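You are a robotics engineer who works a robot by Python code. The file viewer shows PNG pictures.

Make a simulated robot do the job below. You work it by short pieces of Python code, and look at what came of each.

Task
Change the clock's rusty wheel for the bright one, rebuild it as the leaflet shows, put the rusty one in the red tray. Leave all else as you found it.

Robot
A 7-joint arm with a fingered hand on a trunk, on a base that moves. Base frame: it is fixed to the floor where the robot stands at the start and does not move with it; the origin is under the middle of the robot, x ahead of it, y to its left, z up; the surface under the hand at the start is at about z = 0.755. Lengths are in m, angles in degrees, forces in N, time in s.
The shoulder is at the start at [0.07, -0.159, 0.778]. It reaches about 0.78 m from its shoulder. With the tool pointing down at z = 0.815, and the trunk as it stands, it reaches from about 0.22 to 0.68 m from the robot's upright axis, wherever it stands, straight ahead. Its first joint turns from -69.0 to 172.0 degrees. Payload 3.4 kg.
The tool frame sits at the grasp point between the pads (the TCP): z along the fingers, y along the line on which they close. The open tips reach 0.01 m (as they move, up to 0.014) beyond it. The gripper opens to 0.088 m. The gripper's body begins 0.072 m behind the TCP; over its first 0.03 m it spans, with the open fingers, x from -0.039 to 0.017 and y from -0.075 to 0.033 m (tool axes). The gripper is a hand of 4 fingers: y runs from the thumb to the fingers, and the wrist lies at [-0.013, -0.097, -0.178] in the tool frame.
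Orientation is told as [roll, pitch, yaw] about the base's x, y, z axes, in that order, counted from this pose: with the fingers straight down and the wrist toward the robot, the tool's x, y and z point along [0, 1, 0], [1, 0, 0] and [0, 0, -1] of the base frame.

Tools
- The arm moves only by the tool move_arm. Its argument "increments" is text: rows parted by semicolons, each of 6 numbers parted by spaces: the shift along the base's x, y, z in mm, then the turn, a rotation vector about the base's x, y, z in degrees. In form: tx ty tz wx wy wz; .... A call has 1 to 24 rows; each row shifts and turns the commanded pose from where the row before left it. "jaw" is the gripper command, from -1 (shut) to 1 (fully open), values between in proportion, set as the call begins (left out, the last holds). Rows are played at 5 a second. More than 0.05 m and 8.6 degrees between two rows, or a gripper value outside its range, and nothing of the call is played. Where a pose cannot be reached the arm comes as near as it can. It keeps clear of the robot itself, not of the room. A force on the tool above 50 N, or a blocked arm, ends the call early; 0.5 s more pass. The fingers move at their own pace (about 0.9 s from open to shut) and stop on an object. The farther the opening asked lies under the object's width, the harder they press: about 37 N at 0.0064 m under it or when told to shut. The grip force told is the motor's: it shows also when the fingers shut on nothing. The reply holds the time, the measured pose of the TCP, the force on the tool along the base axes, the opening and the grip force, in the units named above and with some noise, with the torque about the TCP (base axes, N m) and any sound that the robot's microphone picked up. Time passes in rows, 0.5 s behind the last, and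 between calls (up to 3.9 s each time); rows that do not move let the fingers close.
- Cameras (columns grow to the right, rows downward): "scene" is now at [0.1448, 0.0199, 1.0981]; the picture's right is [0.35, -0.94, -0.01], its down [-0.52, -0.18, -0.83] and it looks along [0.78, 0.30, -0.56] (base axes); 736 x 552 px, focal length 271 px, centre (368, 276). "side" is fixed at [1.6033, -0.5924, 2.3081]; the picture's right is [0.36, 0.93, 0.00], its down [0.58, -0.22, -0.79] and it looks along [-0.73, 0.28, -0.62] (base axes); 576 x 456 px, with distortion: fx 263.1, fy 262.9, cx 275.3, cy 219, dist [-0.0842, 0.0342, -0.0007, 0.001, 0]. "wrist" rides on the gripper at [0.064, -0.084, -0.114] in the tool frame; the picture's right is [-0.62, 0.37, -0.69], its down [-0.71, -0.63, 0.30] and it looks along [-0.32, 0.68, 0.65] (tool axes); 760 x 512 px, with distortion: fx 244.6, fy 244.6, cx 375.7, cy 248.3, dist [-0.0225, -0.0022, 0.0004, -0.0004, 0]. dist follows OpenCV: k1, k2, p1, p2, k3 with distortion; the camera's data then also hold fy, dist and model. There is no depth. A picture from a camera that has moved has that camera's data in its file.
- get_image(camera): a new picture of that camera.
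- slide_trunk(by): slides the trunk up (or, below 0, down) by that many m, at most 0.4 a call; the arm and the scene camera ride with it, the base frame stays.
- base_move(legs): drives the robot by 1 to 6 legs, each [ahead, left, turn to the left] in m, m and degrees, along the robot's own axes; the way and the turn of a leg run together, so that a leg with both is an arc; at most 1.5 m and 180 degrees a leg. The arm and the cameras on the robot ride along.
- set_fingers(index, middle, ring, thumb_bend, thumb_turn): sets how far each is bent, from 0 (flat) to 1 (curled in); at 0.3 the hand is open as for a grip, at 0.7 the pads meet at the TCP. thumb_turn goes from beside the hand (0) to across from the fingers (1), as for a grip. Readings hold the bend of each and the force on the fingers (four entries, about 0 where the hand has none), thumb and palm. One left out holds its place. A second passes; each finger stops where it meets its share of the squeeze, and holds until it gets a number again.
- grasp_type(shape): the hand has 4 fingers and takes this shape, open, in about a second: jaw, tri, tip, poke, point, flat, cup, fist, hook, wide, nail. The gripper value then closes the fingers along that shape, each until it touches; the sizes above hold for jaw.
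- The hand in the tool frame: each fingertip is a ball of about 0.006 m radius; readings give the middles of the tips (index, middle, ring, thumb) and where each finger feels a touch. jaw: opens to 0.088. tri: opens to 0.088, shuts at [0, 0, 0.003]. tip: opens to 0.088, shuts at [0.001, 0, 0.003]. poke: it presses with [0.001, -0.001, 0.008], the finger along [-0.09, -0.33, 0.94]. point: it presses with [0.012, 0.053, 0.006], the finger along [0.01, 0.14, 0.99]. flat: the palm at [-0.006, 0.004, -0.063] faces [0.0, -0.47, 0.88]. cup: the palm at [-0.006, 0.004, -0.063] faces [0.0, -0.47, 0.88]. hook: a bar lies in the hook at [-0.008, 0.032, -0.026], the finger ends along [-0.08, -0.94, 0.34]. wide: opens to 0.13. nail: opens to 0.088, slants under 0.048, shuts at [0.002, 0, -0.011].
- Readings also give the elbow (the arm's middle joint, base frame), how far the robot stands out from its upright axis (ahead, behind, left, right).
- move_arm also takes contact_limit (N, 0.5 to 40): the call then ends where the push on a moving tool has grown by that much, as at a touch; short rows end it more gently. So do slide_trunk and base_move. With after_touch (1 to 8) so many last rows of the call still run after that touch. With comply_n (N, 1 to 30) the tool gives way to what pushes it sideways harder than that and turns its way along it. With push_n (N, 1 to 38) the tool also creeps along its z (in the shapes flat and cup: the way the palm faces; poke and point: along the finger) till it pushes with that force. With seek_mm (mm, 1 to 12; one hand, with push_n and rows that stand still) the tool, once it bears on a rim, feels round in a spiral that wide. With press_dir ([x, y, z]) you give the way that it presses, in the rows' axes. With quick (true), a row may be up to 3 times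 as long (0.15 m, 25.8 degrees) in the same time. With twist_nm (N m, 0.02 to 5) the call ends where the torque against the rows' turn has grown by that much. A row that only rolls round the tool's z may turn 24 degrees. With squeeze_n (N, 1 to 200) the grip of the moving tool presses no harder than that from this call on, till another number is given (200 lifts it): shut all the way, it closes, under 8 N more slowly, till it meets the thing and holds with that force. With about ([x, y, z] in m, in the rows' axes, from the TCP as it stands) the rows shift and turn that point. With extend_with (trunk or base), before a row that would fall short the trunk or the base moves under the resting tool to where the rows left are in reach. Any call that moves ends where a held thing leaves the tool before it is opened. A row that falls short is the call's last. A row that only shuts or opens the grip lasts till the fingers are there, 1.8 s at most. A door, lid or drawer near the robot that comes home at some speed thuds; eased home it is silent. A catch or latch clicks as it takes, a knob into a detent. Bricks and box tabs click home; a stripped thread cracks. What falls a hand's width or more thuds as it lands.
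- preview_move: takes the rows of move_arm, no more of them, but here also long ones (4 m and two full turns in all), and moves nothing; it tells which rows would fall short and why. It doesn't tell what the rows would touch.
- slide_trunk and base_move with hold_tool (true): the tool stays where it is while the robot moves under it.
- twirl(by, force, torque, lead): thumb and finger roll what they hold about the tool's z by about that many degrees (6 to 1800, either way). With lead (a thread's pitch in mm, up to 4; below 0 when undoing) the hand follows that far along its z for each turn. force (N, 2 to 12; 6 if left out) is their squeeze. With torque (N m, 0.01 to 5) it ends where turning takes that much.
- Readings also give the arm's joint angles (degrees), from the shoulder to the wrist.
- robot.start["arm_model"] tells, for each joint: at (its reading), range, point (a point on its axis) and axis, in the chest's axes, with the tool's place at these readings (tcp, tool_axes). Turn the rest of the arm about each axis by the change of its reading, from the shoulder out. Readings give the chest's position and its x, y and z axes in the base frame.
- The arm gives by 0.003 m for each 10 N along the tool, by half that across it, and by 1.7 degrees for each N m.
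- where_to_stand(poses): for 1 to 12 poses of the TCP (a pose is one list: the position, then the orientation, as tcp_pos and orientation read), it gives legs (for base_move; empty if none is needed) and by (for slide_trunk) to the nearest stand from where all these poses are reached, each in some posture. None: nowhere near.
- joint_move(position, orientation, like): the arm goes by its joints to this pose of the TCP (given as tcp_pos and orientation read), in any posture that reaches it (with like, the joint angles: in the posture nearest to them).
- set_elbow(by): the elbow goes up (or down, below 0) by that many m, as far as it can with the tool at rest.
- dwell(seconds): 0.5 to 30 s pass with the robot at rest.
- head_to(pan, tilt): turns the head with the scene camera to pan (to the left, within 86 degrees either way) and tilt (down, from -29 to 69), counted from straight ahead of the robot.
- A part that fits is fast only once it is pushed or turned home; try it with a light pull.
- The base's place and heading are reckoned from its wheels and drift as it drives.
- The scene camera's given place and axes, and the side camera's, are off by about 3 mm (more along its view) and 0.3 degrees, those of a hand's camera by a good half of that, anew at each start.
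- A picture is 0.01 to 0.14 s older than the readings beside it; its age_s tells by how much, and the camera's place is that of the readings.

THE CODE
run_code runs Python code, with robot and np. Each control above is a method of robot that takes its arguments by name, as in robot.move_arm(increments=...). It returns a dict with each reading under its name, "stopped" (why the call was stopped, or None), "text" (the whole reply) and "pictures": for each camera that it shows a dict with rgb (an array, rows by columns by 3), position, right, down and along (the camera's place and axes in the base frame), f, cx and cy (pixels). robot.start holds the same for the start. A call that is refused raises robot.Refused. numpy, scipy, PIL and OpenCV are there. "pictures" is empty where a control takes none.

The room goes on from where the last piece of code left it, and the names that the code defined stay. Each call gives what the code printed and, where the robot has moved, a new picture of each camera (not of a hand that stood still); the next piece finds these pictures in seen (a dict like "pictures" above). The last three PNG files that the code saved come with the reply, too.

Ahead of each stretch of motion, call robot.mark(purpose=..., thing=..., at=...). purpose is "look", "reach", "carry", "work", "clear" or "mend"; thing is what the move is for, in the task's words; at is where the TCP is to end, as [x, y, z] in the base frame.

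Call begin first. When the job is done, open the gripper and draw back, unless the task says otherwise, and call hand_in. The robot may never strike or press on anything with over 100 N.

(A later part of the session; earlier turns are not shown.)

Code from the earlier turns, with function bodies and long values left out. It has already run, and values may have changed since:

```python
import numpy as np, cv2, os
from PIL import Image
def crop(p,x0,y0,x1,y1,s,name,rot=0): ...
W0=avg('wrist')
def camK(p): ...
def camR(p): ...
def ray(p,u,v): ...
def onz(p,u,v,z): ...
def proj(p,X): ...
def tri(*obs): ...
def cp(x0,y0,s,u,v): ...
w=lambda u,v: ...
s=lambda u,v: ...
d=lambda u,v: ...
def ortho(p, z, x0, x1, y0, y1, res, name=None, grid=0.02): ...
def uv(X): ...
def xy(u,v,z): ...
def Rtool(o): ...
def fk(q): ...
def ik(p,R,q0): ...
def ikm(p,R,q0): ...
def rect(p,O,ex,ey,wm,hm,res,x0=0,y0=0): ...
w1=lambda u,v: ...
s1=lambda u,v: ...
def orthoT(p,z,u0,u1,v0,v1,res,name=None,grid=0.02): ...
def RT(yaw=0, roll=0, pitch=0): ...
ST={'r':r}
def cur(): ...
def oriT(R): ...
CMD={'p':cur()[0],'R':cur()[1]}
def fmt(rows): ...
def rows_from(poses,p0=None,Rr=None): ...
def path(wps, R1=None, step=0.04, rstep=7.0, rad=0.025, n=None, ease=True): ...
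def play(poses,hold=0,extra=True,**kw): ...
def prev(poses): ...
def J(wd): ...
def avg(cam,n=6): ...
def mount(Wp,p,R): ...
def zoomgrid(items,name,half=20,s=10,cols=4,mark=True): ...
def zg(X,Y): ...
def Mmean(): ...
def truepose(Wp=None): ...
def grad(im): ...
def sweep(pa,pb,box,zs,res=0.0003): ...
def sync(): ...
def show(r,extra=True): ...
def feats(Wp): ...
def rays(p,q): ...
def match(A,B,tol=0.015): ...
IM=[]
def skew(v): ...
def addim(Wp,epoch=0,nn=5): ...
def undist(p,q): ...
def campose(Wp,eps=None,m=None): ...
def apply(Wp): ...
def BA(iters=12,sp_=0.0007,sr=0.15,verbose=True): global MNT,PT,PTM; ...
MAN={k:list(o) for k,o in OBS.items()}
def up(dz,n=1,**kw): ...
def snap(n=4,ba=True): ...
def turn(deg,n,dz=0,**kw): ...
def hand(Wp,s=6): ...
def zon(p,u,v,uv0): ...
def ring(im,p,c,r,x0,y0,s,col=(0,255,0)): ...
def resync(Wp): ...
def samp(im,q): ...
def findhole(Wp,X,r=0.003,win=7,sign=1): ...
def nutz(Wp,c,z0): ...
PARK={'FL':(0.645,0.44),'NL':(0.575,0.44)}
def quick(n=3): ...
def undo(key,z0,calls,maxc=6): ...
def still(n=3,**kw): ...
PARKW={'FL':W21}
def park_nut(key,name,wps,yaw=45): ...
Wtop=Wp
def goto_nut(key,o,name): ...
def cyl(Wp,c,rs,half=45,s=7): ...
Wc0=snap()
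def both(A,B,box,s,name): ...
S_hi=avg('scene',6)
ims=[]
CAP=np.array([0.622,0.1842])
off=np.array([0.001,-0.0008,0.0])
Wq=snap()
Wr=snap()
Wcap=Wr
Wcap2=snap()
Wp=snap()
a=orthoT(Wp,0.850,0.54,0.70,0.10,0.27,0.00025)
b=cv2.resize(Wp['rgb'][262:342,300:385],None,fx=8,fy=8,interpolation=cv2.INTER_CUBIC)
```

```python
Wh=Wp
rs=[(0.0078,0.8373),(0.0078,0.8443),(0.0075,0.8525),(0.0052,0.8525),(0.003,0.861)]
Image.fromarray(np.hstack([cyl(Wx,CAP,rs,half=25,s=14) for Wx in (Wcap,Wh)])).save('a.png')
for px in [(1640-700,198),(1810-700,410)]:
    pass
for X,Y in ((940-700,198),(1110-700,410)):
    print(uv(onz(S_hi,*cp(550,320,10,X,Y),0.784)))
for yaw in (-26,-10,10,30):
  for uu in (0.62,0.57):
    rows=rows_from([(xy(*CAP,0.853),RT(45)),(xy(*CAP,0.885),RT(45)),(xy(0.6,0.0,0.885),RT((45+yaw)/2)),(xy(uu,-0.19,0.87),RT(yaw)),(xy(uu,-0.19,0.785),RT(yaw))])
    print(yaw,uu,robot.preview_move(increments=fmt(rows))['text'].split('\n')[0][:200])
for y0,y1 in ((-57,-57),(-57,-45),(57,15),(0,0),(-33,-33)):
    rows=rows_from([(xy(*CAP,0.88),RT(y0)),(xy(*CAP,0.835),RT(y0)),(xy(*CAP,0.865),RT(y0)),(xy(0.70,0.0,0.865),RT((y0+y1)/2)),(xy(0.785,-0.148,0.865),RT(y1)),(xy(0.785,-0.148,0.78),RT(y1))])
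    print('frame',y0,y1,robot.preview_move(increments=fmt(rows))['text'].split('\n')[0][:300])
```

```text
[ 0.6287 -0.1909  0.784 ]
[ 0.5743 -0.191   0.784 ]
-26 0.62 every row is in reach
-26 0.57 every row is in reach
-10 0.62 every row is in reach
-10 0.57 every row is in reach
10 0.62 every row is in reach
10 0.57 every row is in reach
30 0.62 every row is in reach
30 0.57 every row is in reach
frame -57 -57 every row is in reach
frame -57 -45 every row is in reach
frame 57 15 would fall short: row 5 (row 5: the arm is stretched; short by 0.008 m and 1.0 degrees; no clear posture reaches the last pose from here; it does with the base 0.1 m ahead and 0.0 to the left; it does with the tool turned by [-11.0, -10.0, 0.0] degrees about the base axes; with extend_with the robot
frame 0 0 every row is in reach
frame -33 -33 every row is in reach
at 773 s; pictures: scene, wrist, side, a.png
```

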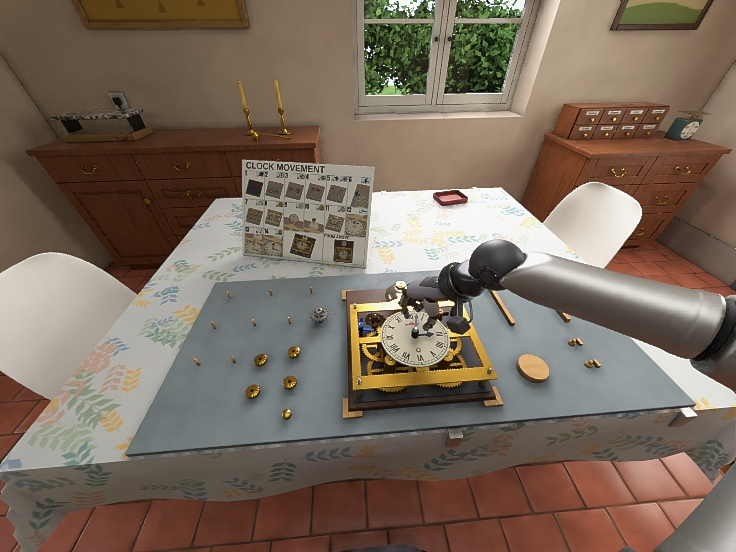

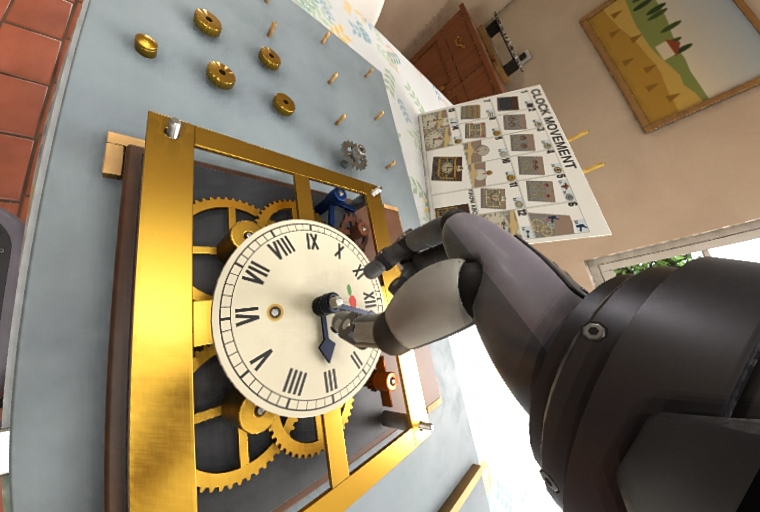

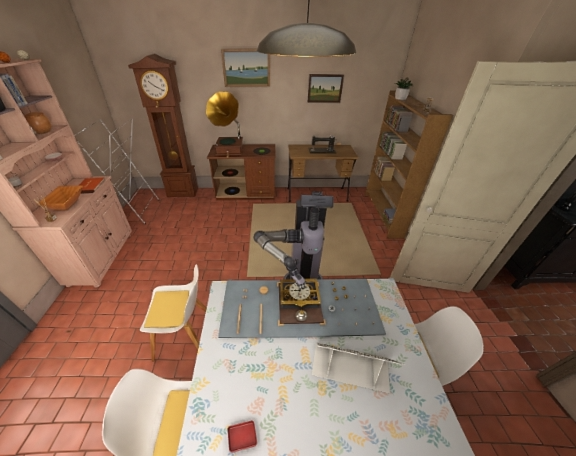

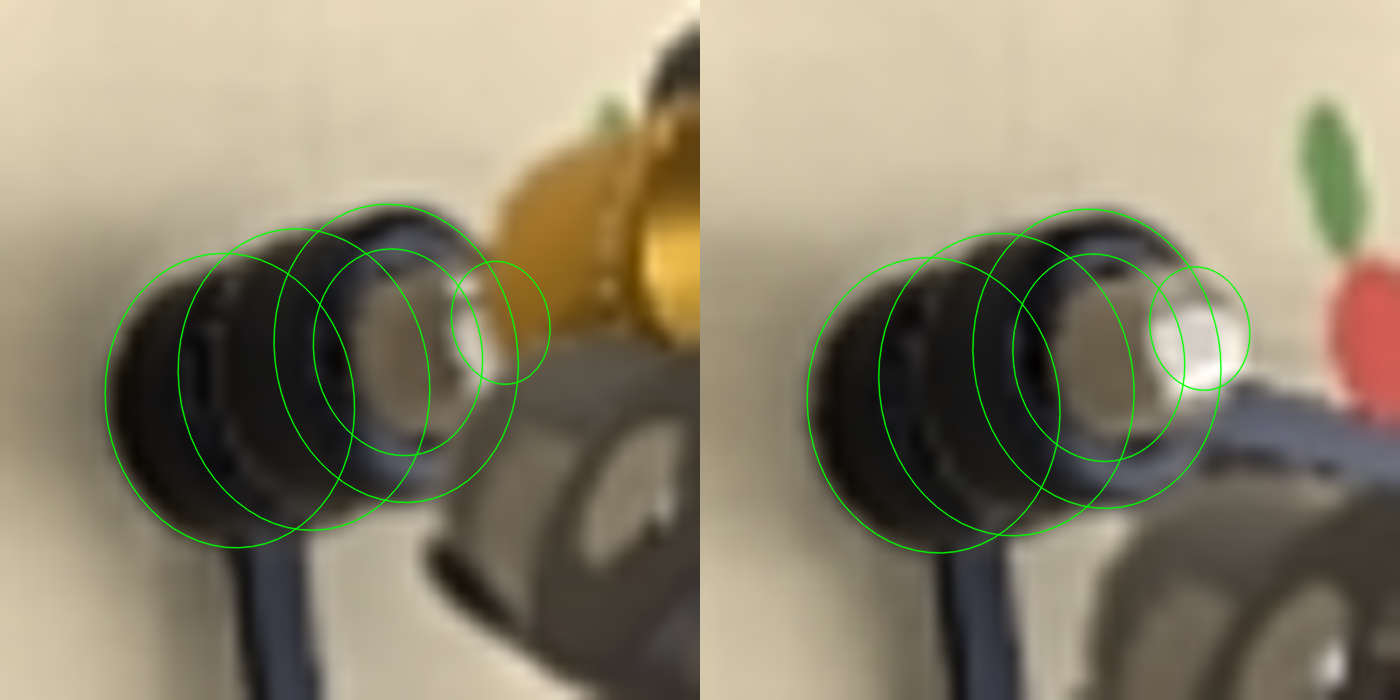

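```python
def settle(target,tol=0.0008,n=3,maxit=2,limit=3,gain=0.7,**kw):
    # go to target (table frame) using the last known offset; one small correction if needed
    Wl=IM[-1];off=uv(Wl['tcp']-CMD['p'])*gain if np.linalg.norm(Wl['tcp']-CMD['p'])<0.005 else np.zeros(3)
    play(path([tuple(np.array(target)-off)],n=n),contact_limit=limit,extra=False,**kw)
    Wp=snap()
    for i in range(maxit-1):
        e=np.array(target)-uv(Wp['tcp'])
        if np.abs(e).max()<tol or ST['r']['stopped']: break
        play(path([tuple(uv(CMD['p'])+e*0.8)],n=1),contact_limit=limit,extra=False)
        Wp=snap()
    return Wp
Wp=settle((*CAP,0.853),n=5,tol=0.0011)
still(4,jaw=-1,squeeze_n=5)
Wq=snap()
robot.mark(purpose='carry',thing='minute hand',at=list(xy(0.628,-0.191,0.783)))
r=up(0.022,6,contact_limit=4)
Wr=snap()
Image.fromarray(np.hstack([hand(Wx,4.5) for Wx in (Wp,Wq,Wr)])).save('a.png')
```

```text
t 774.5 uvz [0.6215 0.1835 0.8534] ori [ 0.14 -0.18 44.81] F [-0.14  0.38 -0.6 ] T [ 0.003 -0.009  0.01 ] w 0.0322 gf 0.0 stop None
snap 55 tcp [0.6222 0.1838 0.8534] ori [ 0.09 -0.18 44.93] -cmd [ 1.6 -0.   1. ] eps [0.7 0.4 0.1] mnt [ 0.6 -1.1 -1.7]
t 776.9 uvz [0.6215 0.1835 0.8535] ori [ 0.14 -0.19 44.81] F [-0.05  0.73 -0.1 ] T [ 0.01  -0.028  0.02 ] w 0.0054 gf 4.7 stop None
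   cmd [0.6205 0.1839 0.8525] tips [[0.0007, 0.0099, 0.0037], [-0.0068, -0.0028, -0.0475], [-0.0218, -0.0064, -0.0519], [-0.001, -0.0103, 0.0039]] ff [6.0, 0.0, 0.0, 0.1, 5.9, 0.0] q [134.3, 62.6, 49.0, 117.9, -75.5, -44.3, 3.6]
   > mean force: [-0.19, -0.12, 0.04]
   > touch: [[0.0015, 0.0055, 0.0039], -, -, [-0.0001, -0.0061, 0.0034]]
snap 56 tcp [0.6221 0.1838 0.8533] ori [ 0.09 -0.19 44.93] -cmd [ 1.6 -0.1  0.8] eps [ 0.6  0.3 -0.2] mnt [ 0.6 -1.1 -1.7]
t 778.5 uvz [0.6212 0.1851 0.8749] ori [ 0.05 -0.2  44.91] F [-1.22 -0.44  0.  ] T [0.021 0.029 0.03 ] w 0.0054 gf 5.4 stop None
   cmd [0.6205 0.1839 0.8745] tips [[0.0007, 0.0099, 0.0037], [-0.0066, -0.0031, -0.0479], [-0.0206, -0.0044, -0.054], [-0.001, -0.0103, 0.0039]] ff [6.0, 0.0, 0.1, 0.1, 5.9, 0.0] q [136.6, 62.3, 50.4, 117.0, -72.5, -47.1, 2.8]
   > touch: [[0.0005, 0.0061, 0.0043], -, -, [0.0005, -0.0071, 0.003]]
snap 57 tcp [0.6216 0.1842 0.8746] ori [ 0.07 -0.16 44.93] -cmd [1.  0.4 0.1] eps [ 0.4 -0.9 -0.3] mnt [ 0.6 -1.1 -1.7]
at 779 s; pictures: scene, wrist, side, a.png
```

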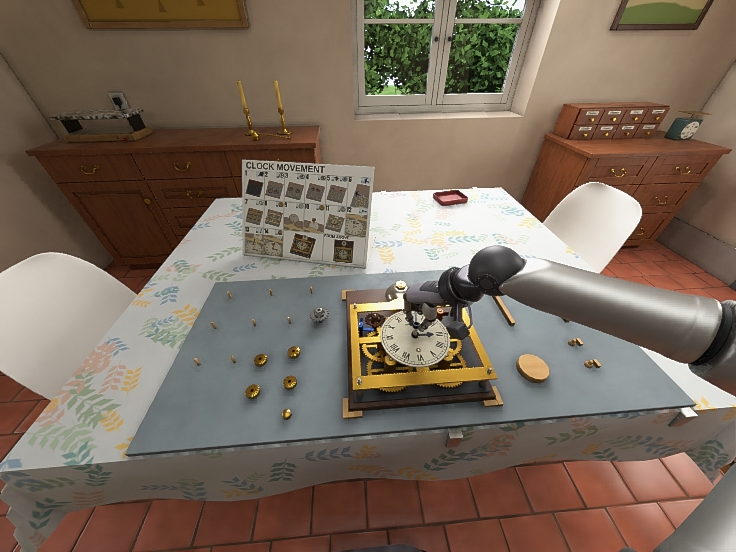

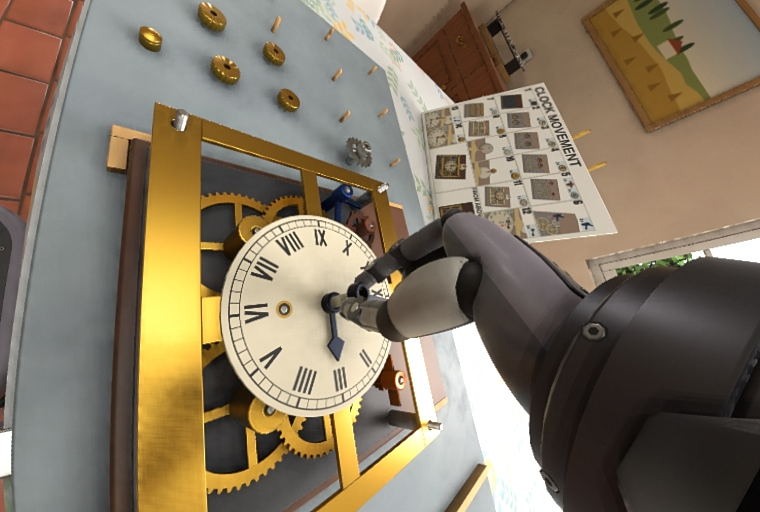

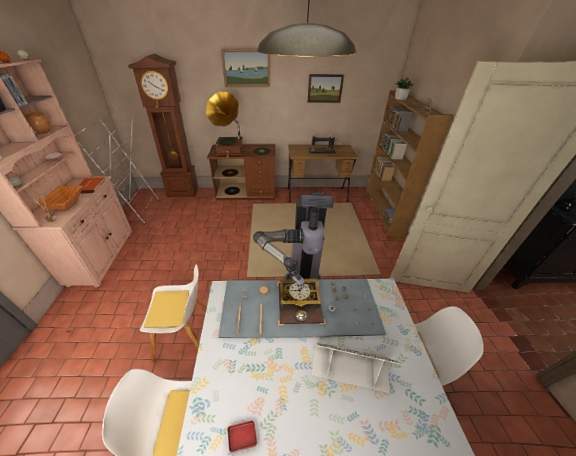

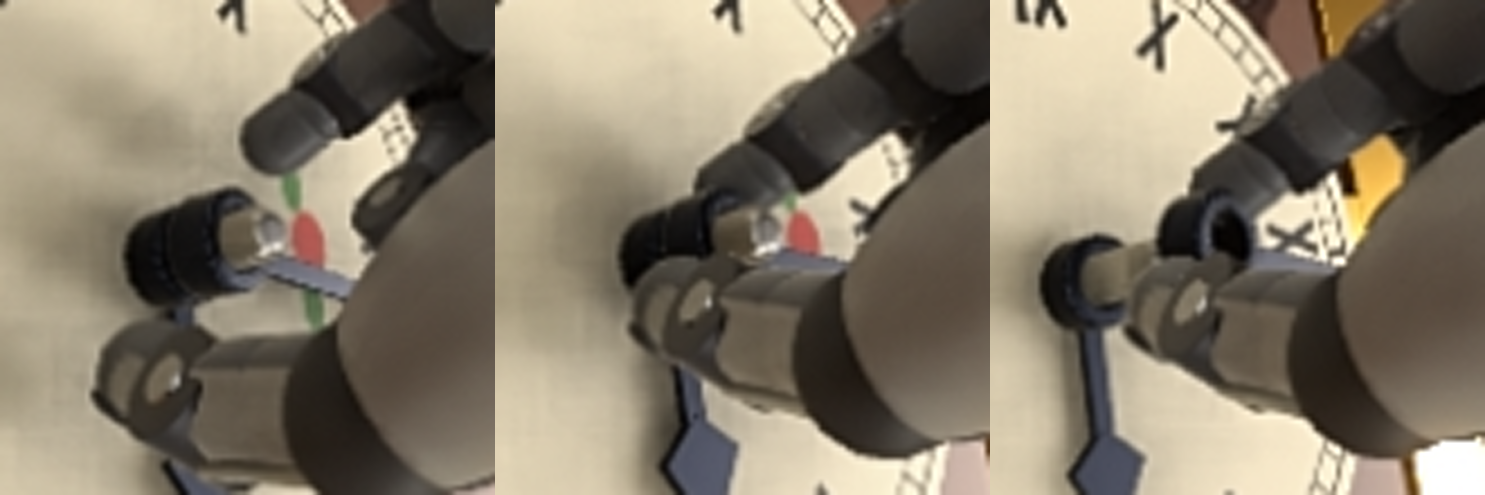

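```python
Wmin=Wr
ps=path([(*CAP,0.892),(0.628,-0.05,0.89),(0.628,-0.191,0.865)],RT(-30),rad=0.05);prev(ps)
play(ps,extra=False);print(uv(ST['r']['elbow']),ST['r']['joint angles'])
Wa=snap()
play(path([(0.628,-0.191,0.812)]),extra=False)
Wb=snap()
zoomgrid([(Wx,*proj(Wx,xy(uu,-0.191,0.784))[0]) for Wx in (Wa,Wb) for uu in (0.628,0.574)],'a.png',half=30,s=10,cols=2)
```

```text
every row is in reach
fingertips at the last pose, as now bent (base frame): [[0.534, -0.4, 0.861], [0.52, -0.395, 0.913], [0.508, -0.403, 0.919], [0.52, -0.384, 0.862]]
t 782.0 uvz [ 0.6288 -0.191   0.8659] ori [ -0.09  -0.03 -29.8 ] F [-0.66 -0.24  0.4 ] T [-0.032 -0.001  0.03 ] w 0.0041 gf 4.9 stop None
   > touch: [[0.0009, 0.0059, 0.0041], -, -, [0.0012, -0.0076, 0.0023]]
[ 0.2547 -0.1309  0.9807] [152.9, 90.9, 40.0, 91.4, -109.9, -71.3, 32.3]
snap 58 tcp [ 0.6287 -0.1911  0.8658] ori [ -0.12  -0.   -29.8 ] -cmd [ 0.7 -0.1  0.8] eps [-0.1 -0.1 -0.1] mnt [ 0.6 -1.1 -1.7]
t 782.9 uvz [ 0.629  -0.1908  0.812 ] ori [ -0.12  -0.05 -29.88] F [-0.54  0.02  0.  ] T [0.009 0.003 0.01 ] w 0.0041 gf 4.5 stop None
   > touch: [[0.0006, 0.0059, 0.0035], -, -, [0.0015, -0.0076, 0.0032]]
snap 59 tcp [ 0.6292 -0.1906  0.8117] ori [ -0.24  -0.26 -29.93] -cmd [ 1.2  0.4 -0.3] eps [ 0.2  0.3 -0.2] mnt [ 0.6 -1.1 -1.6]
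at 783 s; pictures: scene, wrist, side, a.png
```

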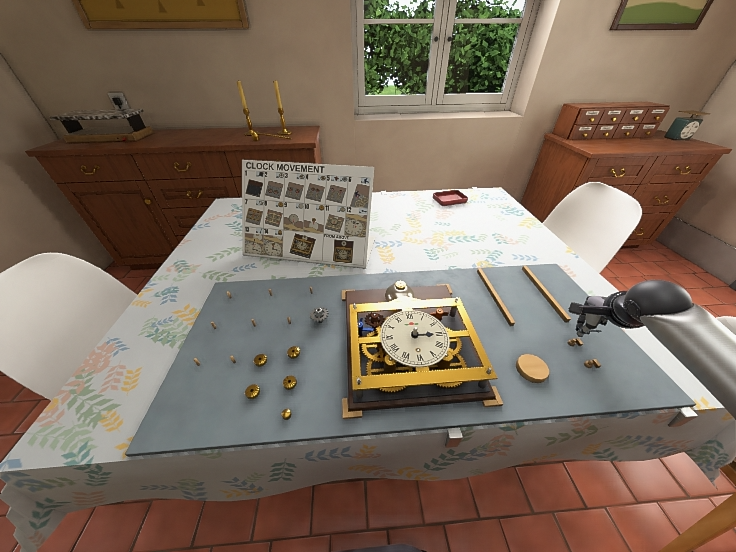

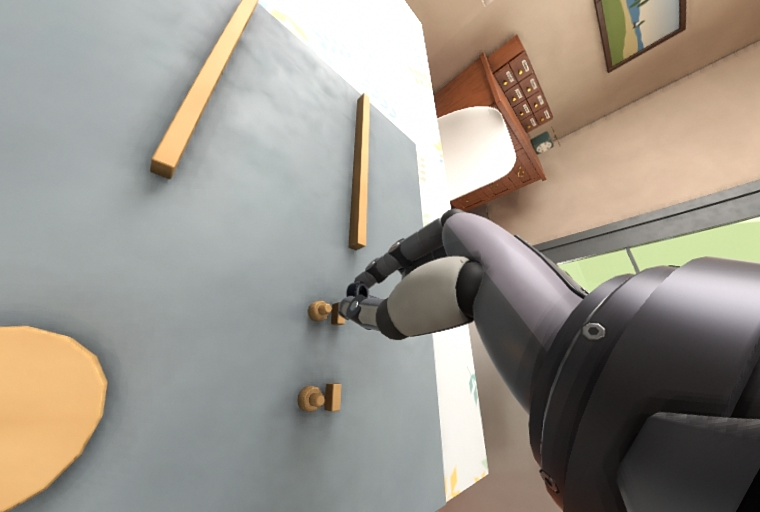

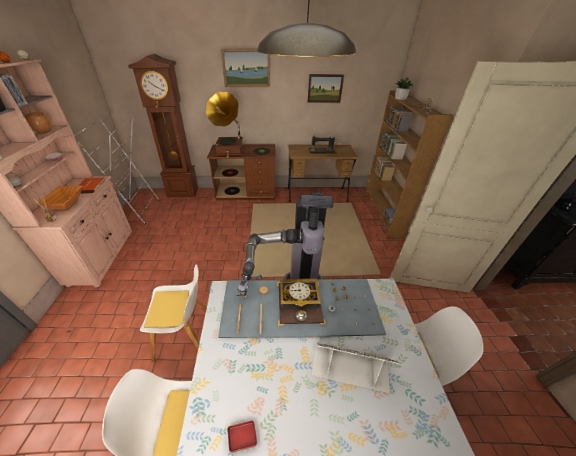

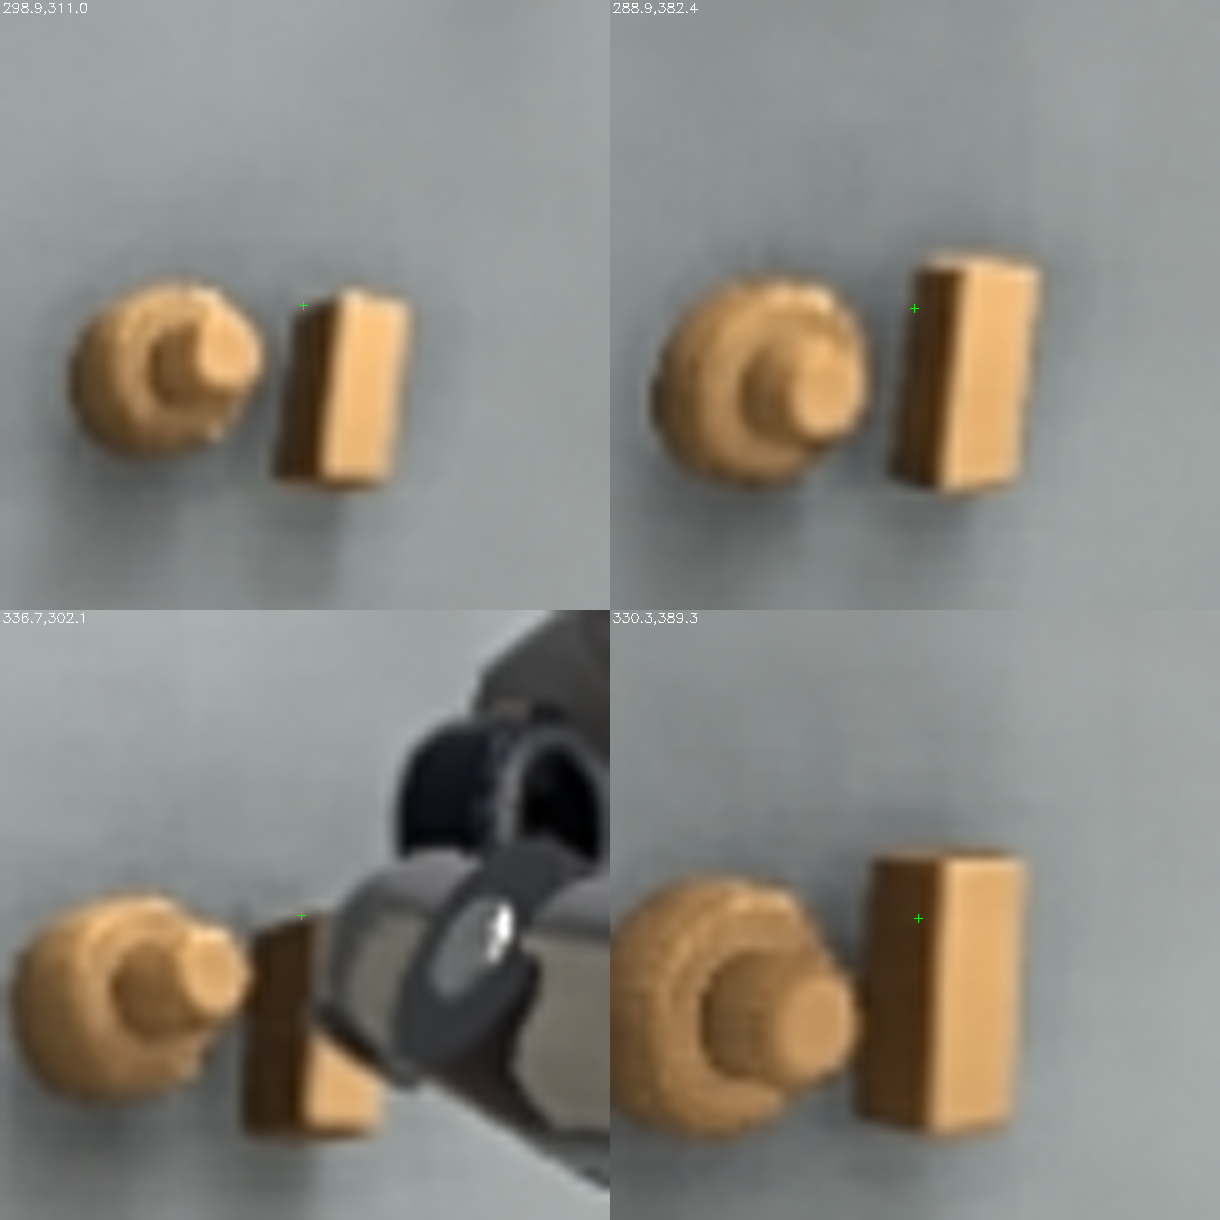

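```python
MAN['restF']=[zg(230,355),zg(216,973)];MAN['restN']=[zg(829,392),zg(816,1023)]
BA(iters=6,verbose=False)
for k in ('restF','restN'): print(k,uv(PTM[k]),tri(*MAN[k])[1])
def toolring(Wp,rings,box=(335,265,395,325),s=11):
    x0,y0,x1,y1=box
    im=cv2.resize(Wp['rgb'][y0:y1,x0:x1],None,fx=s,fy=s,interpolation=cv2.INTER_CUBIC)
    im=(255*(im/255.)**0.7).astype(np.uint8)
    for (x,y,z),r_ in rings: ring(im,Wp,Wp['tcp']+Wp['Rt']@np.array([x,y,z]),r_,x0,y0,s)
    return im
rg=[((0.0003,0,0.0),0.0072),((0.0003,0,0.0),0.0047),((0.0003,0,0.008),0.0072)]
Image.fromarray(np.hstack([toolring(Wx,rg) for Wx in (Wmin,Wb)])).save('a.png')
```

```text
restF [ 0.6235 -0.1859  0.7819] [7.119171888203816e-05, 7.119171888212295e-05]
restN [ 0.5684 -0.1866  0.7807] [1.924653106471889e-06, 1.924653106498015e-06]
at 783 s; pictures: a.png
```

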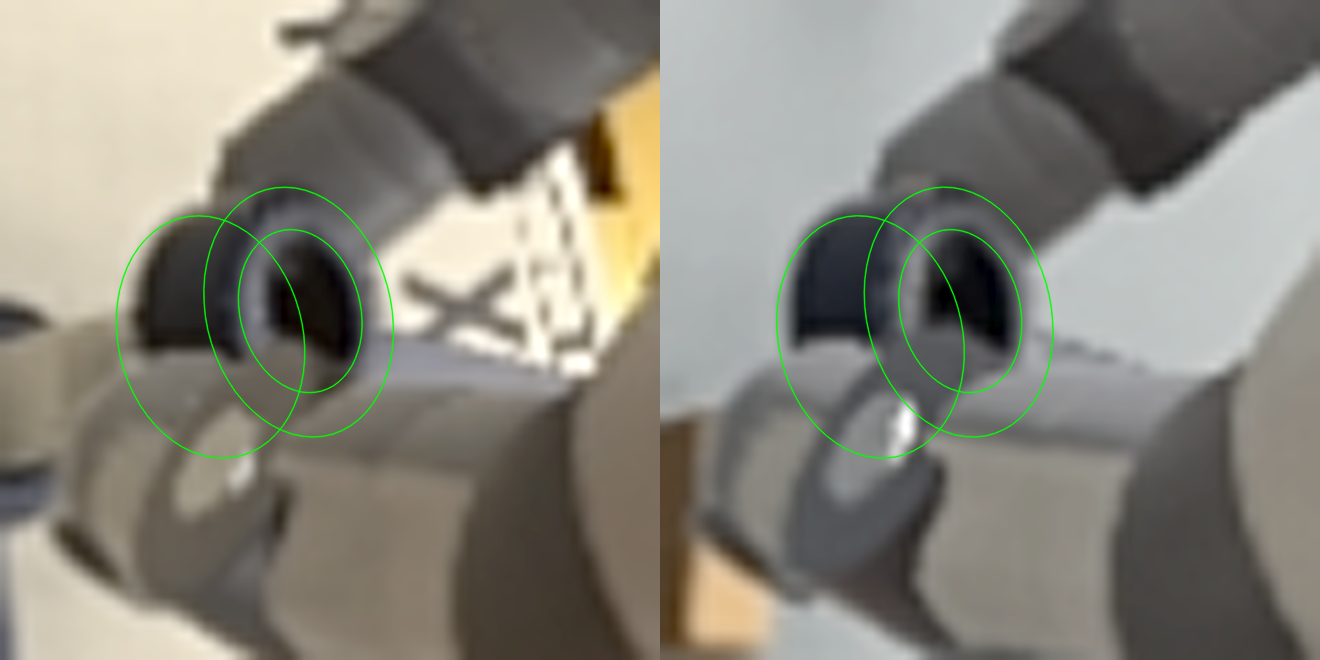

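```python
c=uv(onz(*MAN['restF'][1],0.7813))[:2];print(c)
Wp=settle((c[0],c[1],0.7935),n=4,tol=0.0008,limit=1.5)
r=play(path([tuple(uv(CMD['p'])+[0,0,-0.0135])],n=6,ease=False),contact_limit=1.5)
Wq=snap()
Image.fromarray(np.hstack([hand(Wx,6) for Wx in (Wp,Wq)])).save('a.png')
```

```text
[ 0.6237 -0.1863]
t 784.3 uvz [ 0.6242 -0.1871  0.7925] ori [ -0.11  -0.07 -29.96] F [ 0.5   0.39 -0.6 ] T [ 0.016 -0.015  0.   ] w 0.0041 gf 5.2 stop None
   > touch: [[0.0013, 0.0059, 0.0045], -, -, [0.0011, -0.0075, 0.003]]
snap 60 tcp [ 0.6242 -0.1863  0.7927] ori [ -0.23  -0.31 -29.95] -cmd [ 1.4  0.3 -0.8] eps [0.  0.8 0.2] mnt [ 0.6 -1.1 -1.7]
t 784.9 uvz [ 0.6236 -0.1871  0.7939] ori [ -0.15  -0.08 -29.98] F [-0.3  -0.64  0.7 ] T [0.009 0.003 0.   ] w 0.0041 gf 4.6 stop None
   > touch: [[0.0013, 0.0069, 0.0041], -, -, [0.0008, -0.0066, 0.0033]]
snap 61 tcp [ 0.6236 -0.1867  0.7933] ori [ -0.19  -0.25 -29.98] -cmd [ 1.2 -0.1 -0.9] eps [-0.   0.4 -0.6] mnt [ 0.6 -1.1 -1.7]
t 786.8 uvz [ 0.6233 -0.1866  0.7811] ori [ -0.18   0.13 -29.99] F [-0.02  0.63  0.5 ] T [ 0.032 -0.031 -0.02 ] w 0.0057 gf 4.2 stop None
   cmd [ 0.6224 -0.1866  0.7807] tips [[0.0007, 0.0099, 0.0037], [-0.0066, -0.0031, -0.0479], [-0.0206, -0.0044, -0.054], [0.0001, -0.0113, 0.0029]] ff [5.8, 0.1, 0.1, 0.0, 5.7, 0.1] q [147.2, 95.9, 34.3, 95.3, -116.6, -61.2, 37.8]
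   > touch: [[0.0008, 0.006, 0.0038], -, -, [0.0012, -0.006, 0.0031]]
snap 62 tcp [ 0.6233 -0.1862  0.7816] ori [ -0.2   -0.25 -29.97] -cmd [0.9 0.4 0.9] eps [0.  0.4 0.5] mnt [ 0.6 -1.1 -1.7]
at 787 s; pictures: scene, wrist, side, a.png
```

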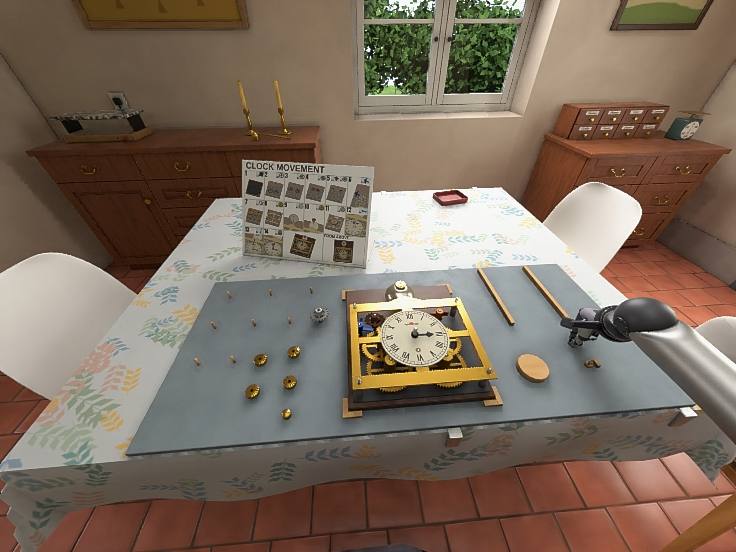

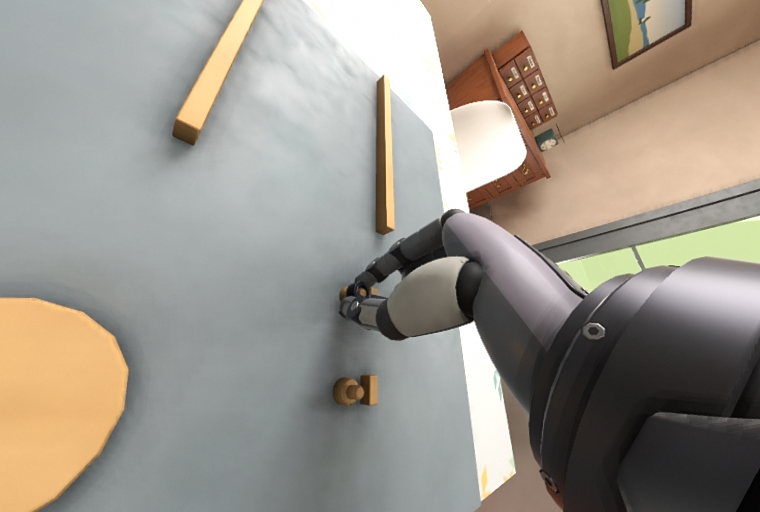

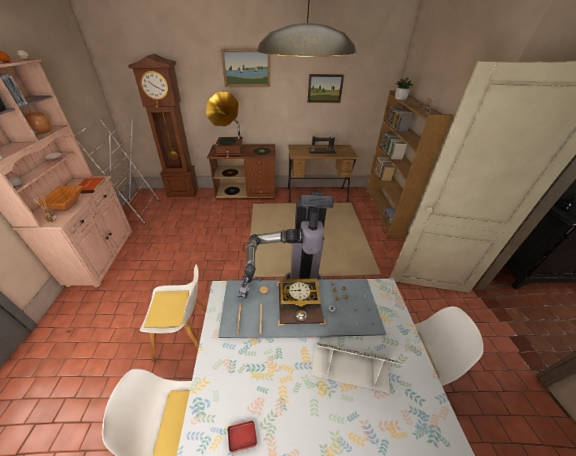

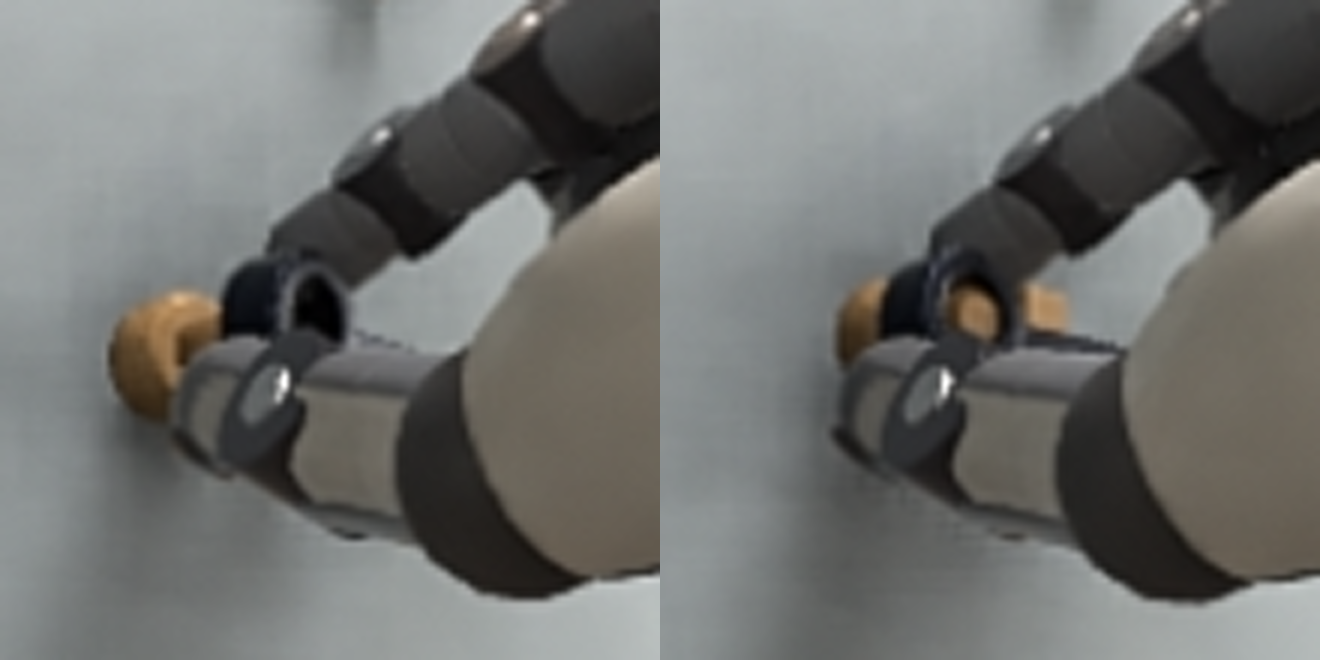

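```python
PARKW['min']=Wq
robot.mark(purpose='clear',thing='minute hand',at=list(xy(0.623,-0.186,0.81)))
still(2,jaw=J(0.028),extra=False)
Wmin2=snap()
robot.mark(purpose='reach',thing='hour hand',at=list(xy(*CAP,0.847)))
ps=path([(0.623,-0.186,0.87),(0.623,-0.03,0.895),(*CAP,0.90),(*CAP,0.878)],RT(25),rad=0.05);prev(ps)
play(ps,extra=False)
Wa=snap()
Wp=settle((*CAP,0.8468),n=6,tol=0.0011,limit=2)
print(ST['r']['finger forces'],ST['r'].get('touch'))
Image.fromarray(np.hstack([hand(Wx,6) for Wx in (Wmin2,Wp)])).save('a.png')
```

```text
t 788.4 uvz [ 0.6235 -0.1865  0.7812] ori [ -0.17   0.13 -29.97] F [ 0.38 -0.18  1.1 ] T [-0.006 -0.013  0.01 ] w 0.028 gf 0.1 stop None
   > mean force: [0.34, -0.05, 0.21]
snap 63 tcp [ 0.6234 -0.1863  0.7815] ori [ -0.19  -0.19 -29.96] -cmd [1.  0.3 0.8] eps [-0.1  0.3  0.3] mnt [ 0.6 -1.1 -1.7]
every row is in reach
fingertips at the last pose, as now bent (base frame): [[0.668, -0.036, 0.875], [0.646, -0.045, 0.918], [0.644, -0.059, 0.925], [0.627, -0.04, 0.875]]
t 792.0 uvz [0.6215 0.1828 0.8773] ori [-0.05 -0.06 24.74] F [ 0.09  0.35 -1.  ] T [ 0.004 -0.041  0.02 ] w 0.0281 gf 0.0 stop None
snap 64 tcp [0.6226 0.1836 0.8778] ori [-0.08  0.09 24.74] -cmd [ 0.6 -0.6 -0.2] eps [1.1 0.8 0.5] mnt [ 0.7 -1.1 -1.7]
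t 794.2 uvz [0.6234 0.1849 0.8482] ori [ 0.01  0.07 24.7 ] F [-0.06 -0.13  0.8 ] T [-0.02   0.025  0.03 ] w 0.0283 gf 0.0 stop stopped in row 6: the force on the tool changed by as much as was asked; the commanded pose now lies on the row's line, as far along as the tool got
   > stopped in row 6: the force on the tool changed by as much as was asked; the commanded pose now lies on the row's line, as far along as the tool got
snap 65 tcp [0.623  0.1851 0.8481] ori [-0.05  0.17 24.75] -cmd [-0.4  0.2 -0.1] eps [-0.4  0.2 -0.1] mnt [ 0.7 -1.2 -1.7]
[0.0, 0.0, 0.1, 0.0, 0.1, 0.0] None
at 794 s; pictures: scene, wrist, side, a.png
```

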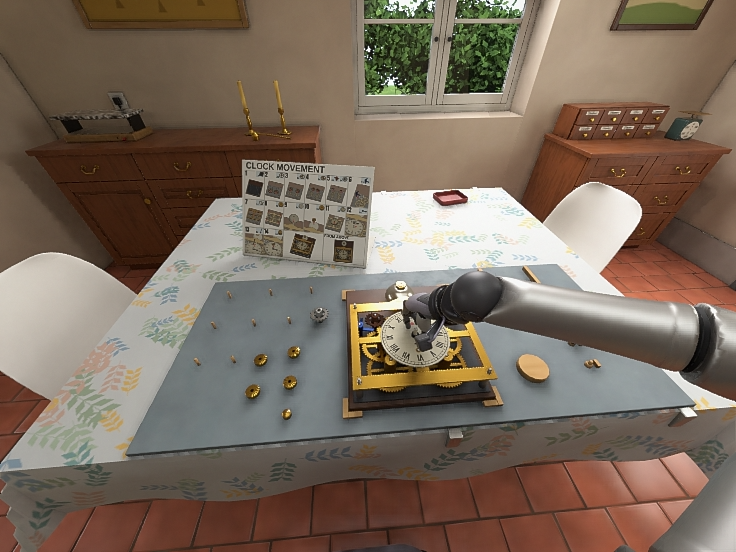

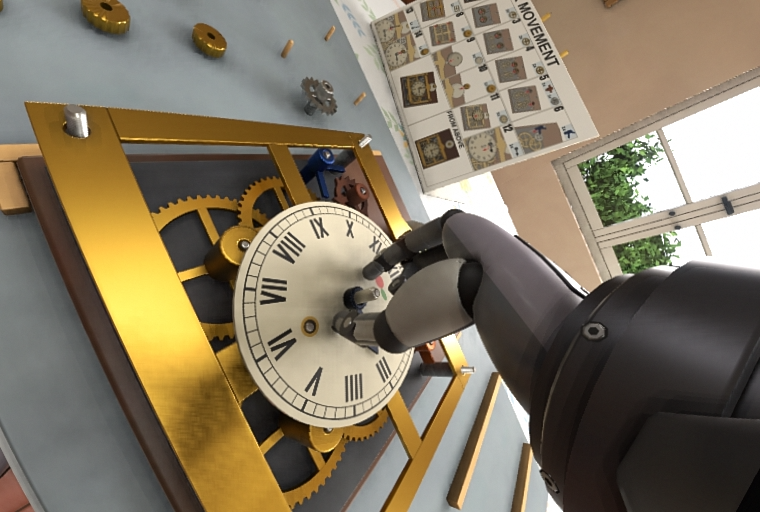

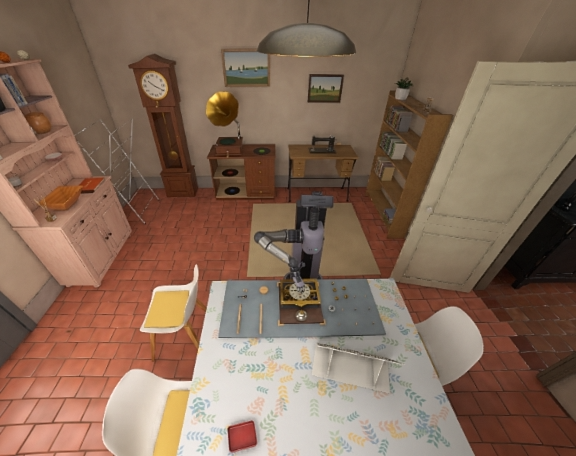

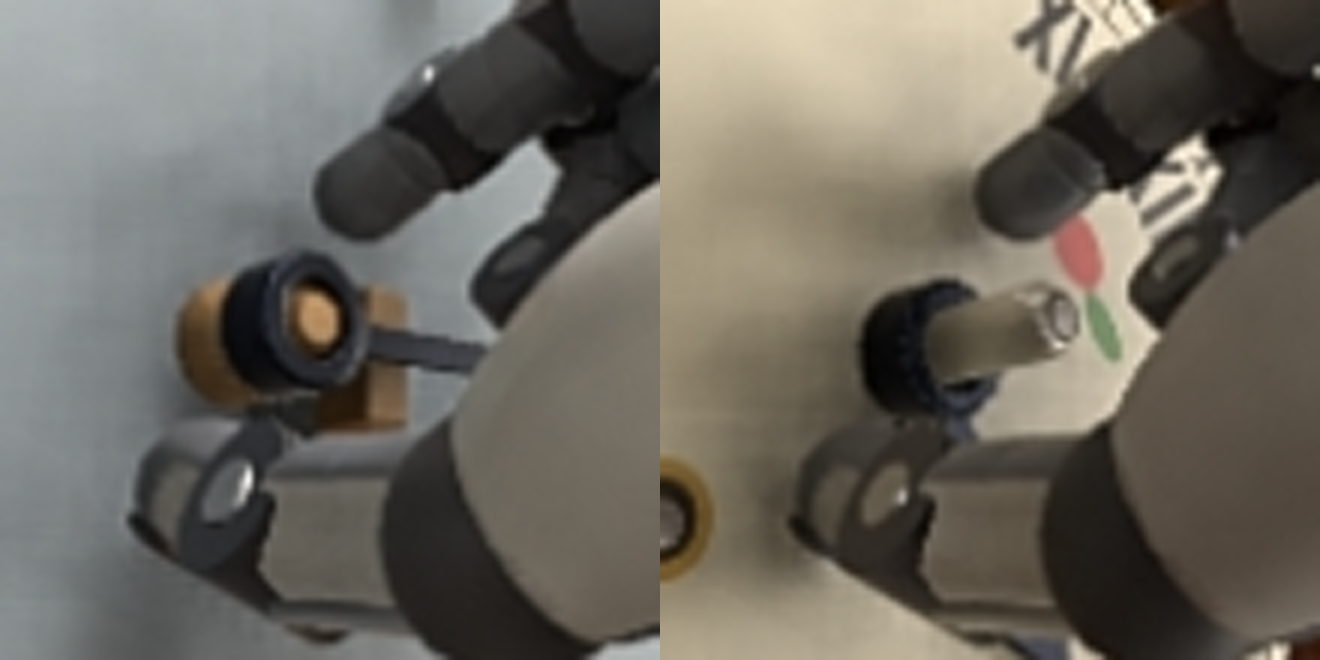

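```python
e=np.array([*CAP,0.8462])-uv(Wp['tcp'])
r=play(path([tuple(uv(CMD['p'])+e*[0.8,0.8,1])],n=1),hold=2)
Wp=snap()
if r['mean force'][2]<0.8 and Wp['tcp'][2]>0.8468:
    r=up(-0.001,1,hold=2);Wp=snap()
still(4,jaw=-1,squeeze_n=5)
Wq=snap()
Image.fromarray(np.hstack([hand(Wx,6) for Wx in (Wp,Wq)])).save('a.png')
```

```text
t 794.9 uvz [0.6231 0.1837 0.8477] ori [-0.11 -0.04 24.76] F [0.32 0.01 2.6 ] T [-0.047  0.1   -0.02 ] w 0.0282 gf 0.0 stop None
   cmd [0.6226 0.1842 0.8463] tips [[-0.0002, 0.0198, 0.0034], [-0.0074, -0.0025, -0.0409], [-0.021, -0.0062, -0.0469], [0.0006, -0.0195, 0.0025]] ff [0.0, 0.1, 0.0, 0.1, 2.9, 0.0] q [136.6, 60.5, 47.1, 124.1, -96.1, -47.5, 40.5]
   > mean force: [0.59, -0.33, 2.7]
   > touch: [-, -, -, [0.0031, -0.0225, 0.0103]]
snap 66 tcp [0.6218 0.1845 0.848 ] ori [-0.08  0.03 24.74] -cmd [-0.7  0.3  1.6] eps [-1.3  0.8  0.3] mnt [ 0.7 -1.2 -1.8]
t 796.4 uvz [0.6226 0.1846 0.848 ] ori [-0.   -0.16 24.72] F [ 0.67 -0.08  3.6 ] T [ 0.042 -0.027  0.01 ] w 0.01 gf 5.1 stop None
   cmd [0.6226 0.1842 0.8463] tips [[0.0012, 0.0097, 0.0037], [-0.0059, -0.0036, -0.0413], [-0.0212, -0.0061, -0.0477], [0.0005, -0.0117, 0.0017]] ff [6.8, 0.0, 0.0, 0.0, 4.7, 0.0] q [136.6, 60.6, 47.1, 124.1, -96.3, -47.4, 40.6]
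   > mean force: [0.36, 0.04, 3.4]
   > touch: [[0.001, 0.0076, 0.0056], -, -, [0.0013, -0.0076, 0.0031]]
snap 67 tcp [0.6225 0.1843 0.8481] ori [-0.07 -0.14 24.72] -cmd [-0.1  0.1  1.8] eps [-0.1 -0.3  0.1] mnt [ 0.7 -1.2 -1.7]
at 796 s; pictures: scene, wrist, side, a.png
```

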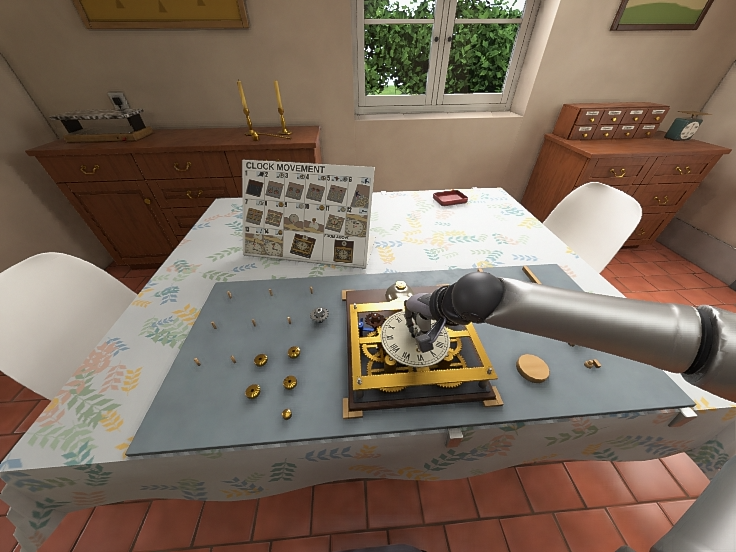

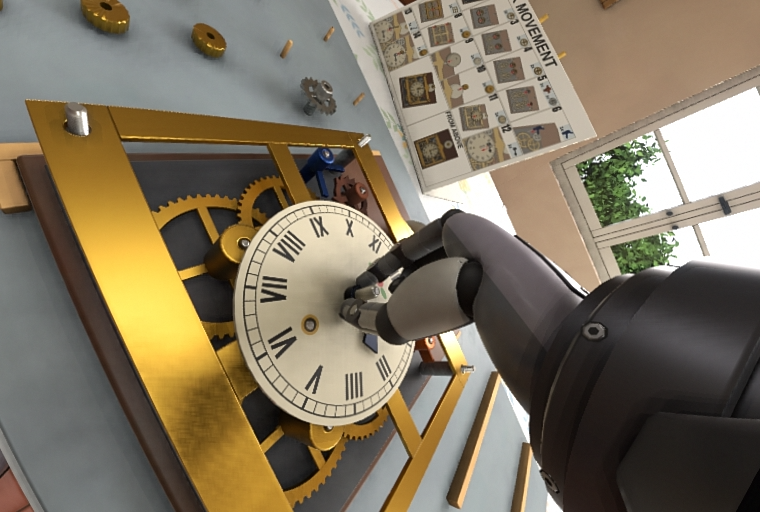

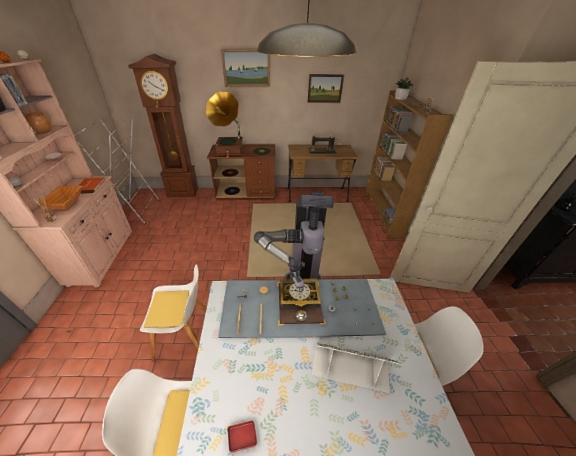

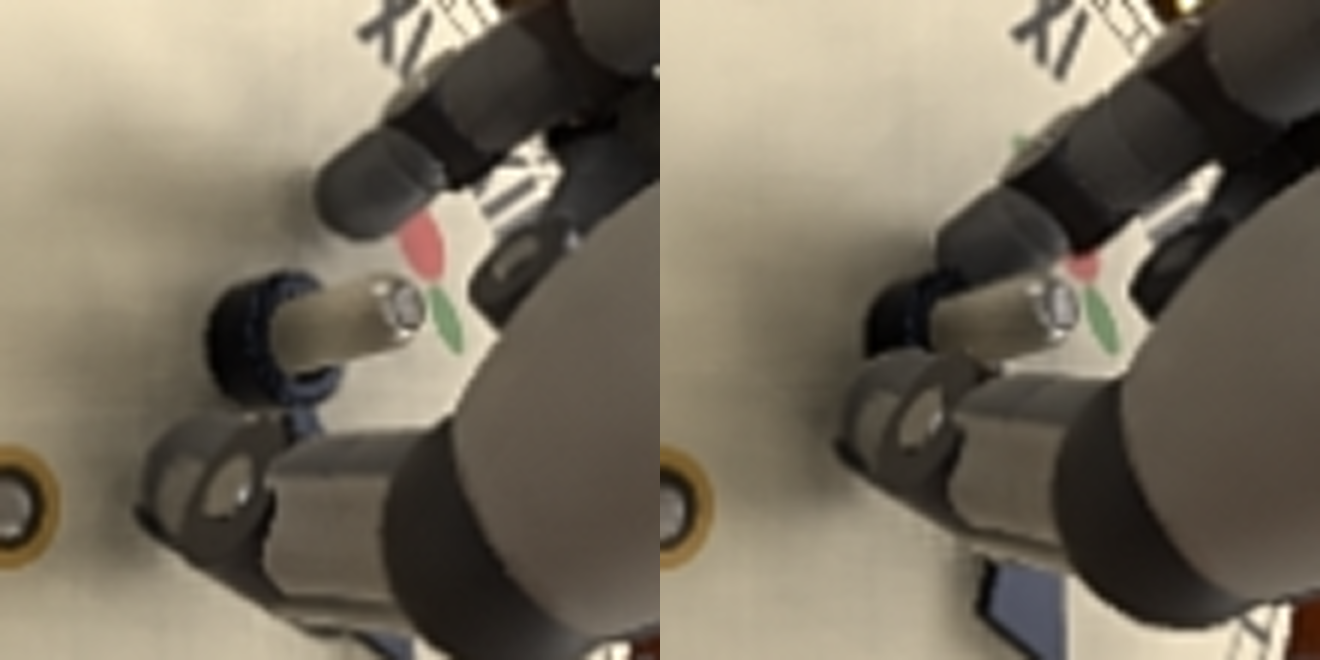

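```python
robot.mark(purpose='carry',thing='hour hand',at=list(xy(0.568,-0.186,0.783)))
r=up(0.0095,4,contact_limit=6,hold=2)
Wr=snap()
Image.fromarray(np.hstack([hand(Wx,6) for Wx in (Wq,Wr)])).save('a.png')
```

```text
t 797.8 uvz [0.6218 0.1847 0.8557] ori [-0.06  0.07 24.58] F [ 0.04 -0.41 -0.2 ] T [ 0.032 -0.031  0.02 ] w 0.0093 gf 4.9 stop None
   cmd [0.6226 0.1842 0.8558] tips [[0.0012, 0.0097, 0.0037], [-0.0069, -0.0016, -0.0481], [-0.0217, -0.0038, -0.0542], [-0.0003, -0.0107, 0.0014]] ff [4.2, 0.0, 0.0, 0.0, 4.8, 0.0] q [137.6, 60.4, 47.6, 123.7, -94.2, -48.4, 39.5]
   > mean force: [0.01, 0.27, 0.04]
   > touch: [[0.0003, 0.0064, 0.0032], -, -, [-0.0001, -0.0063, 0.0022]]
snap 68 tcp [0.6221 0.1843 0.8565] ori [-0.03  0.1  24.74] -cmd [-0.5  0.1  0.7] eps [ 0.3 -0.3  0.8] mnt [ 0.7 -1.2 -1.7]
at 798 s; pictures: scene, wrist, side, a.png
```

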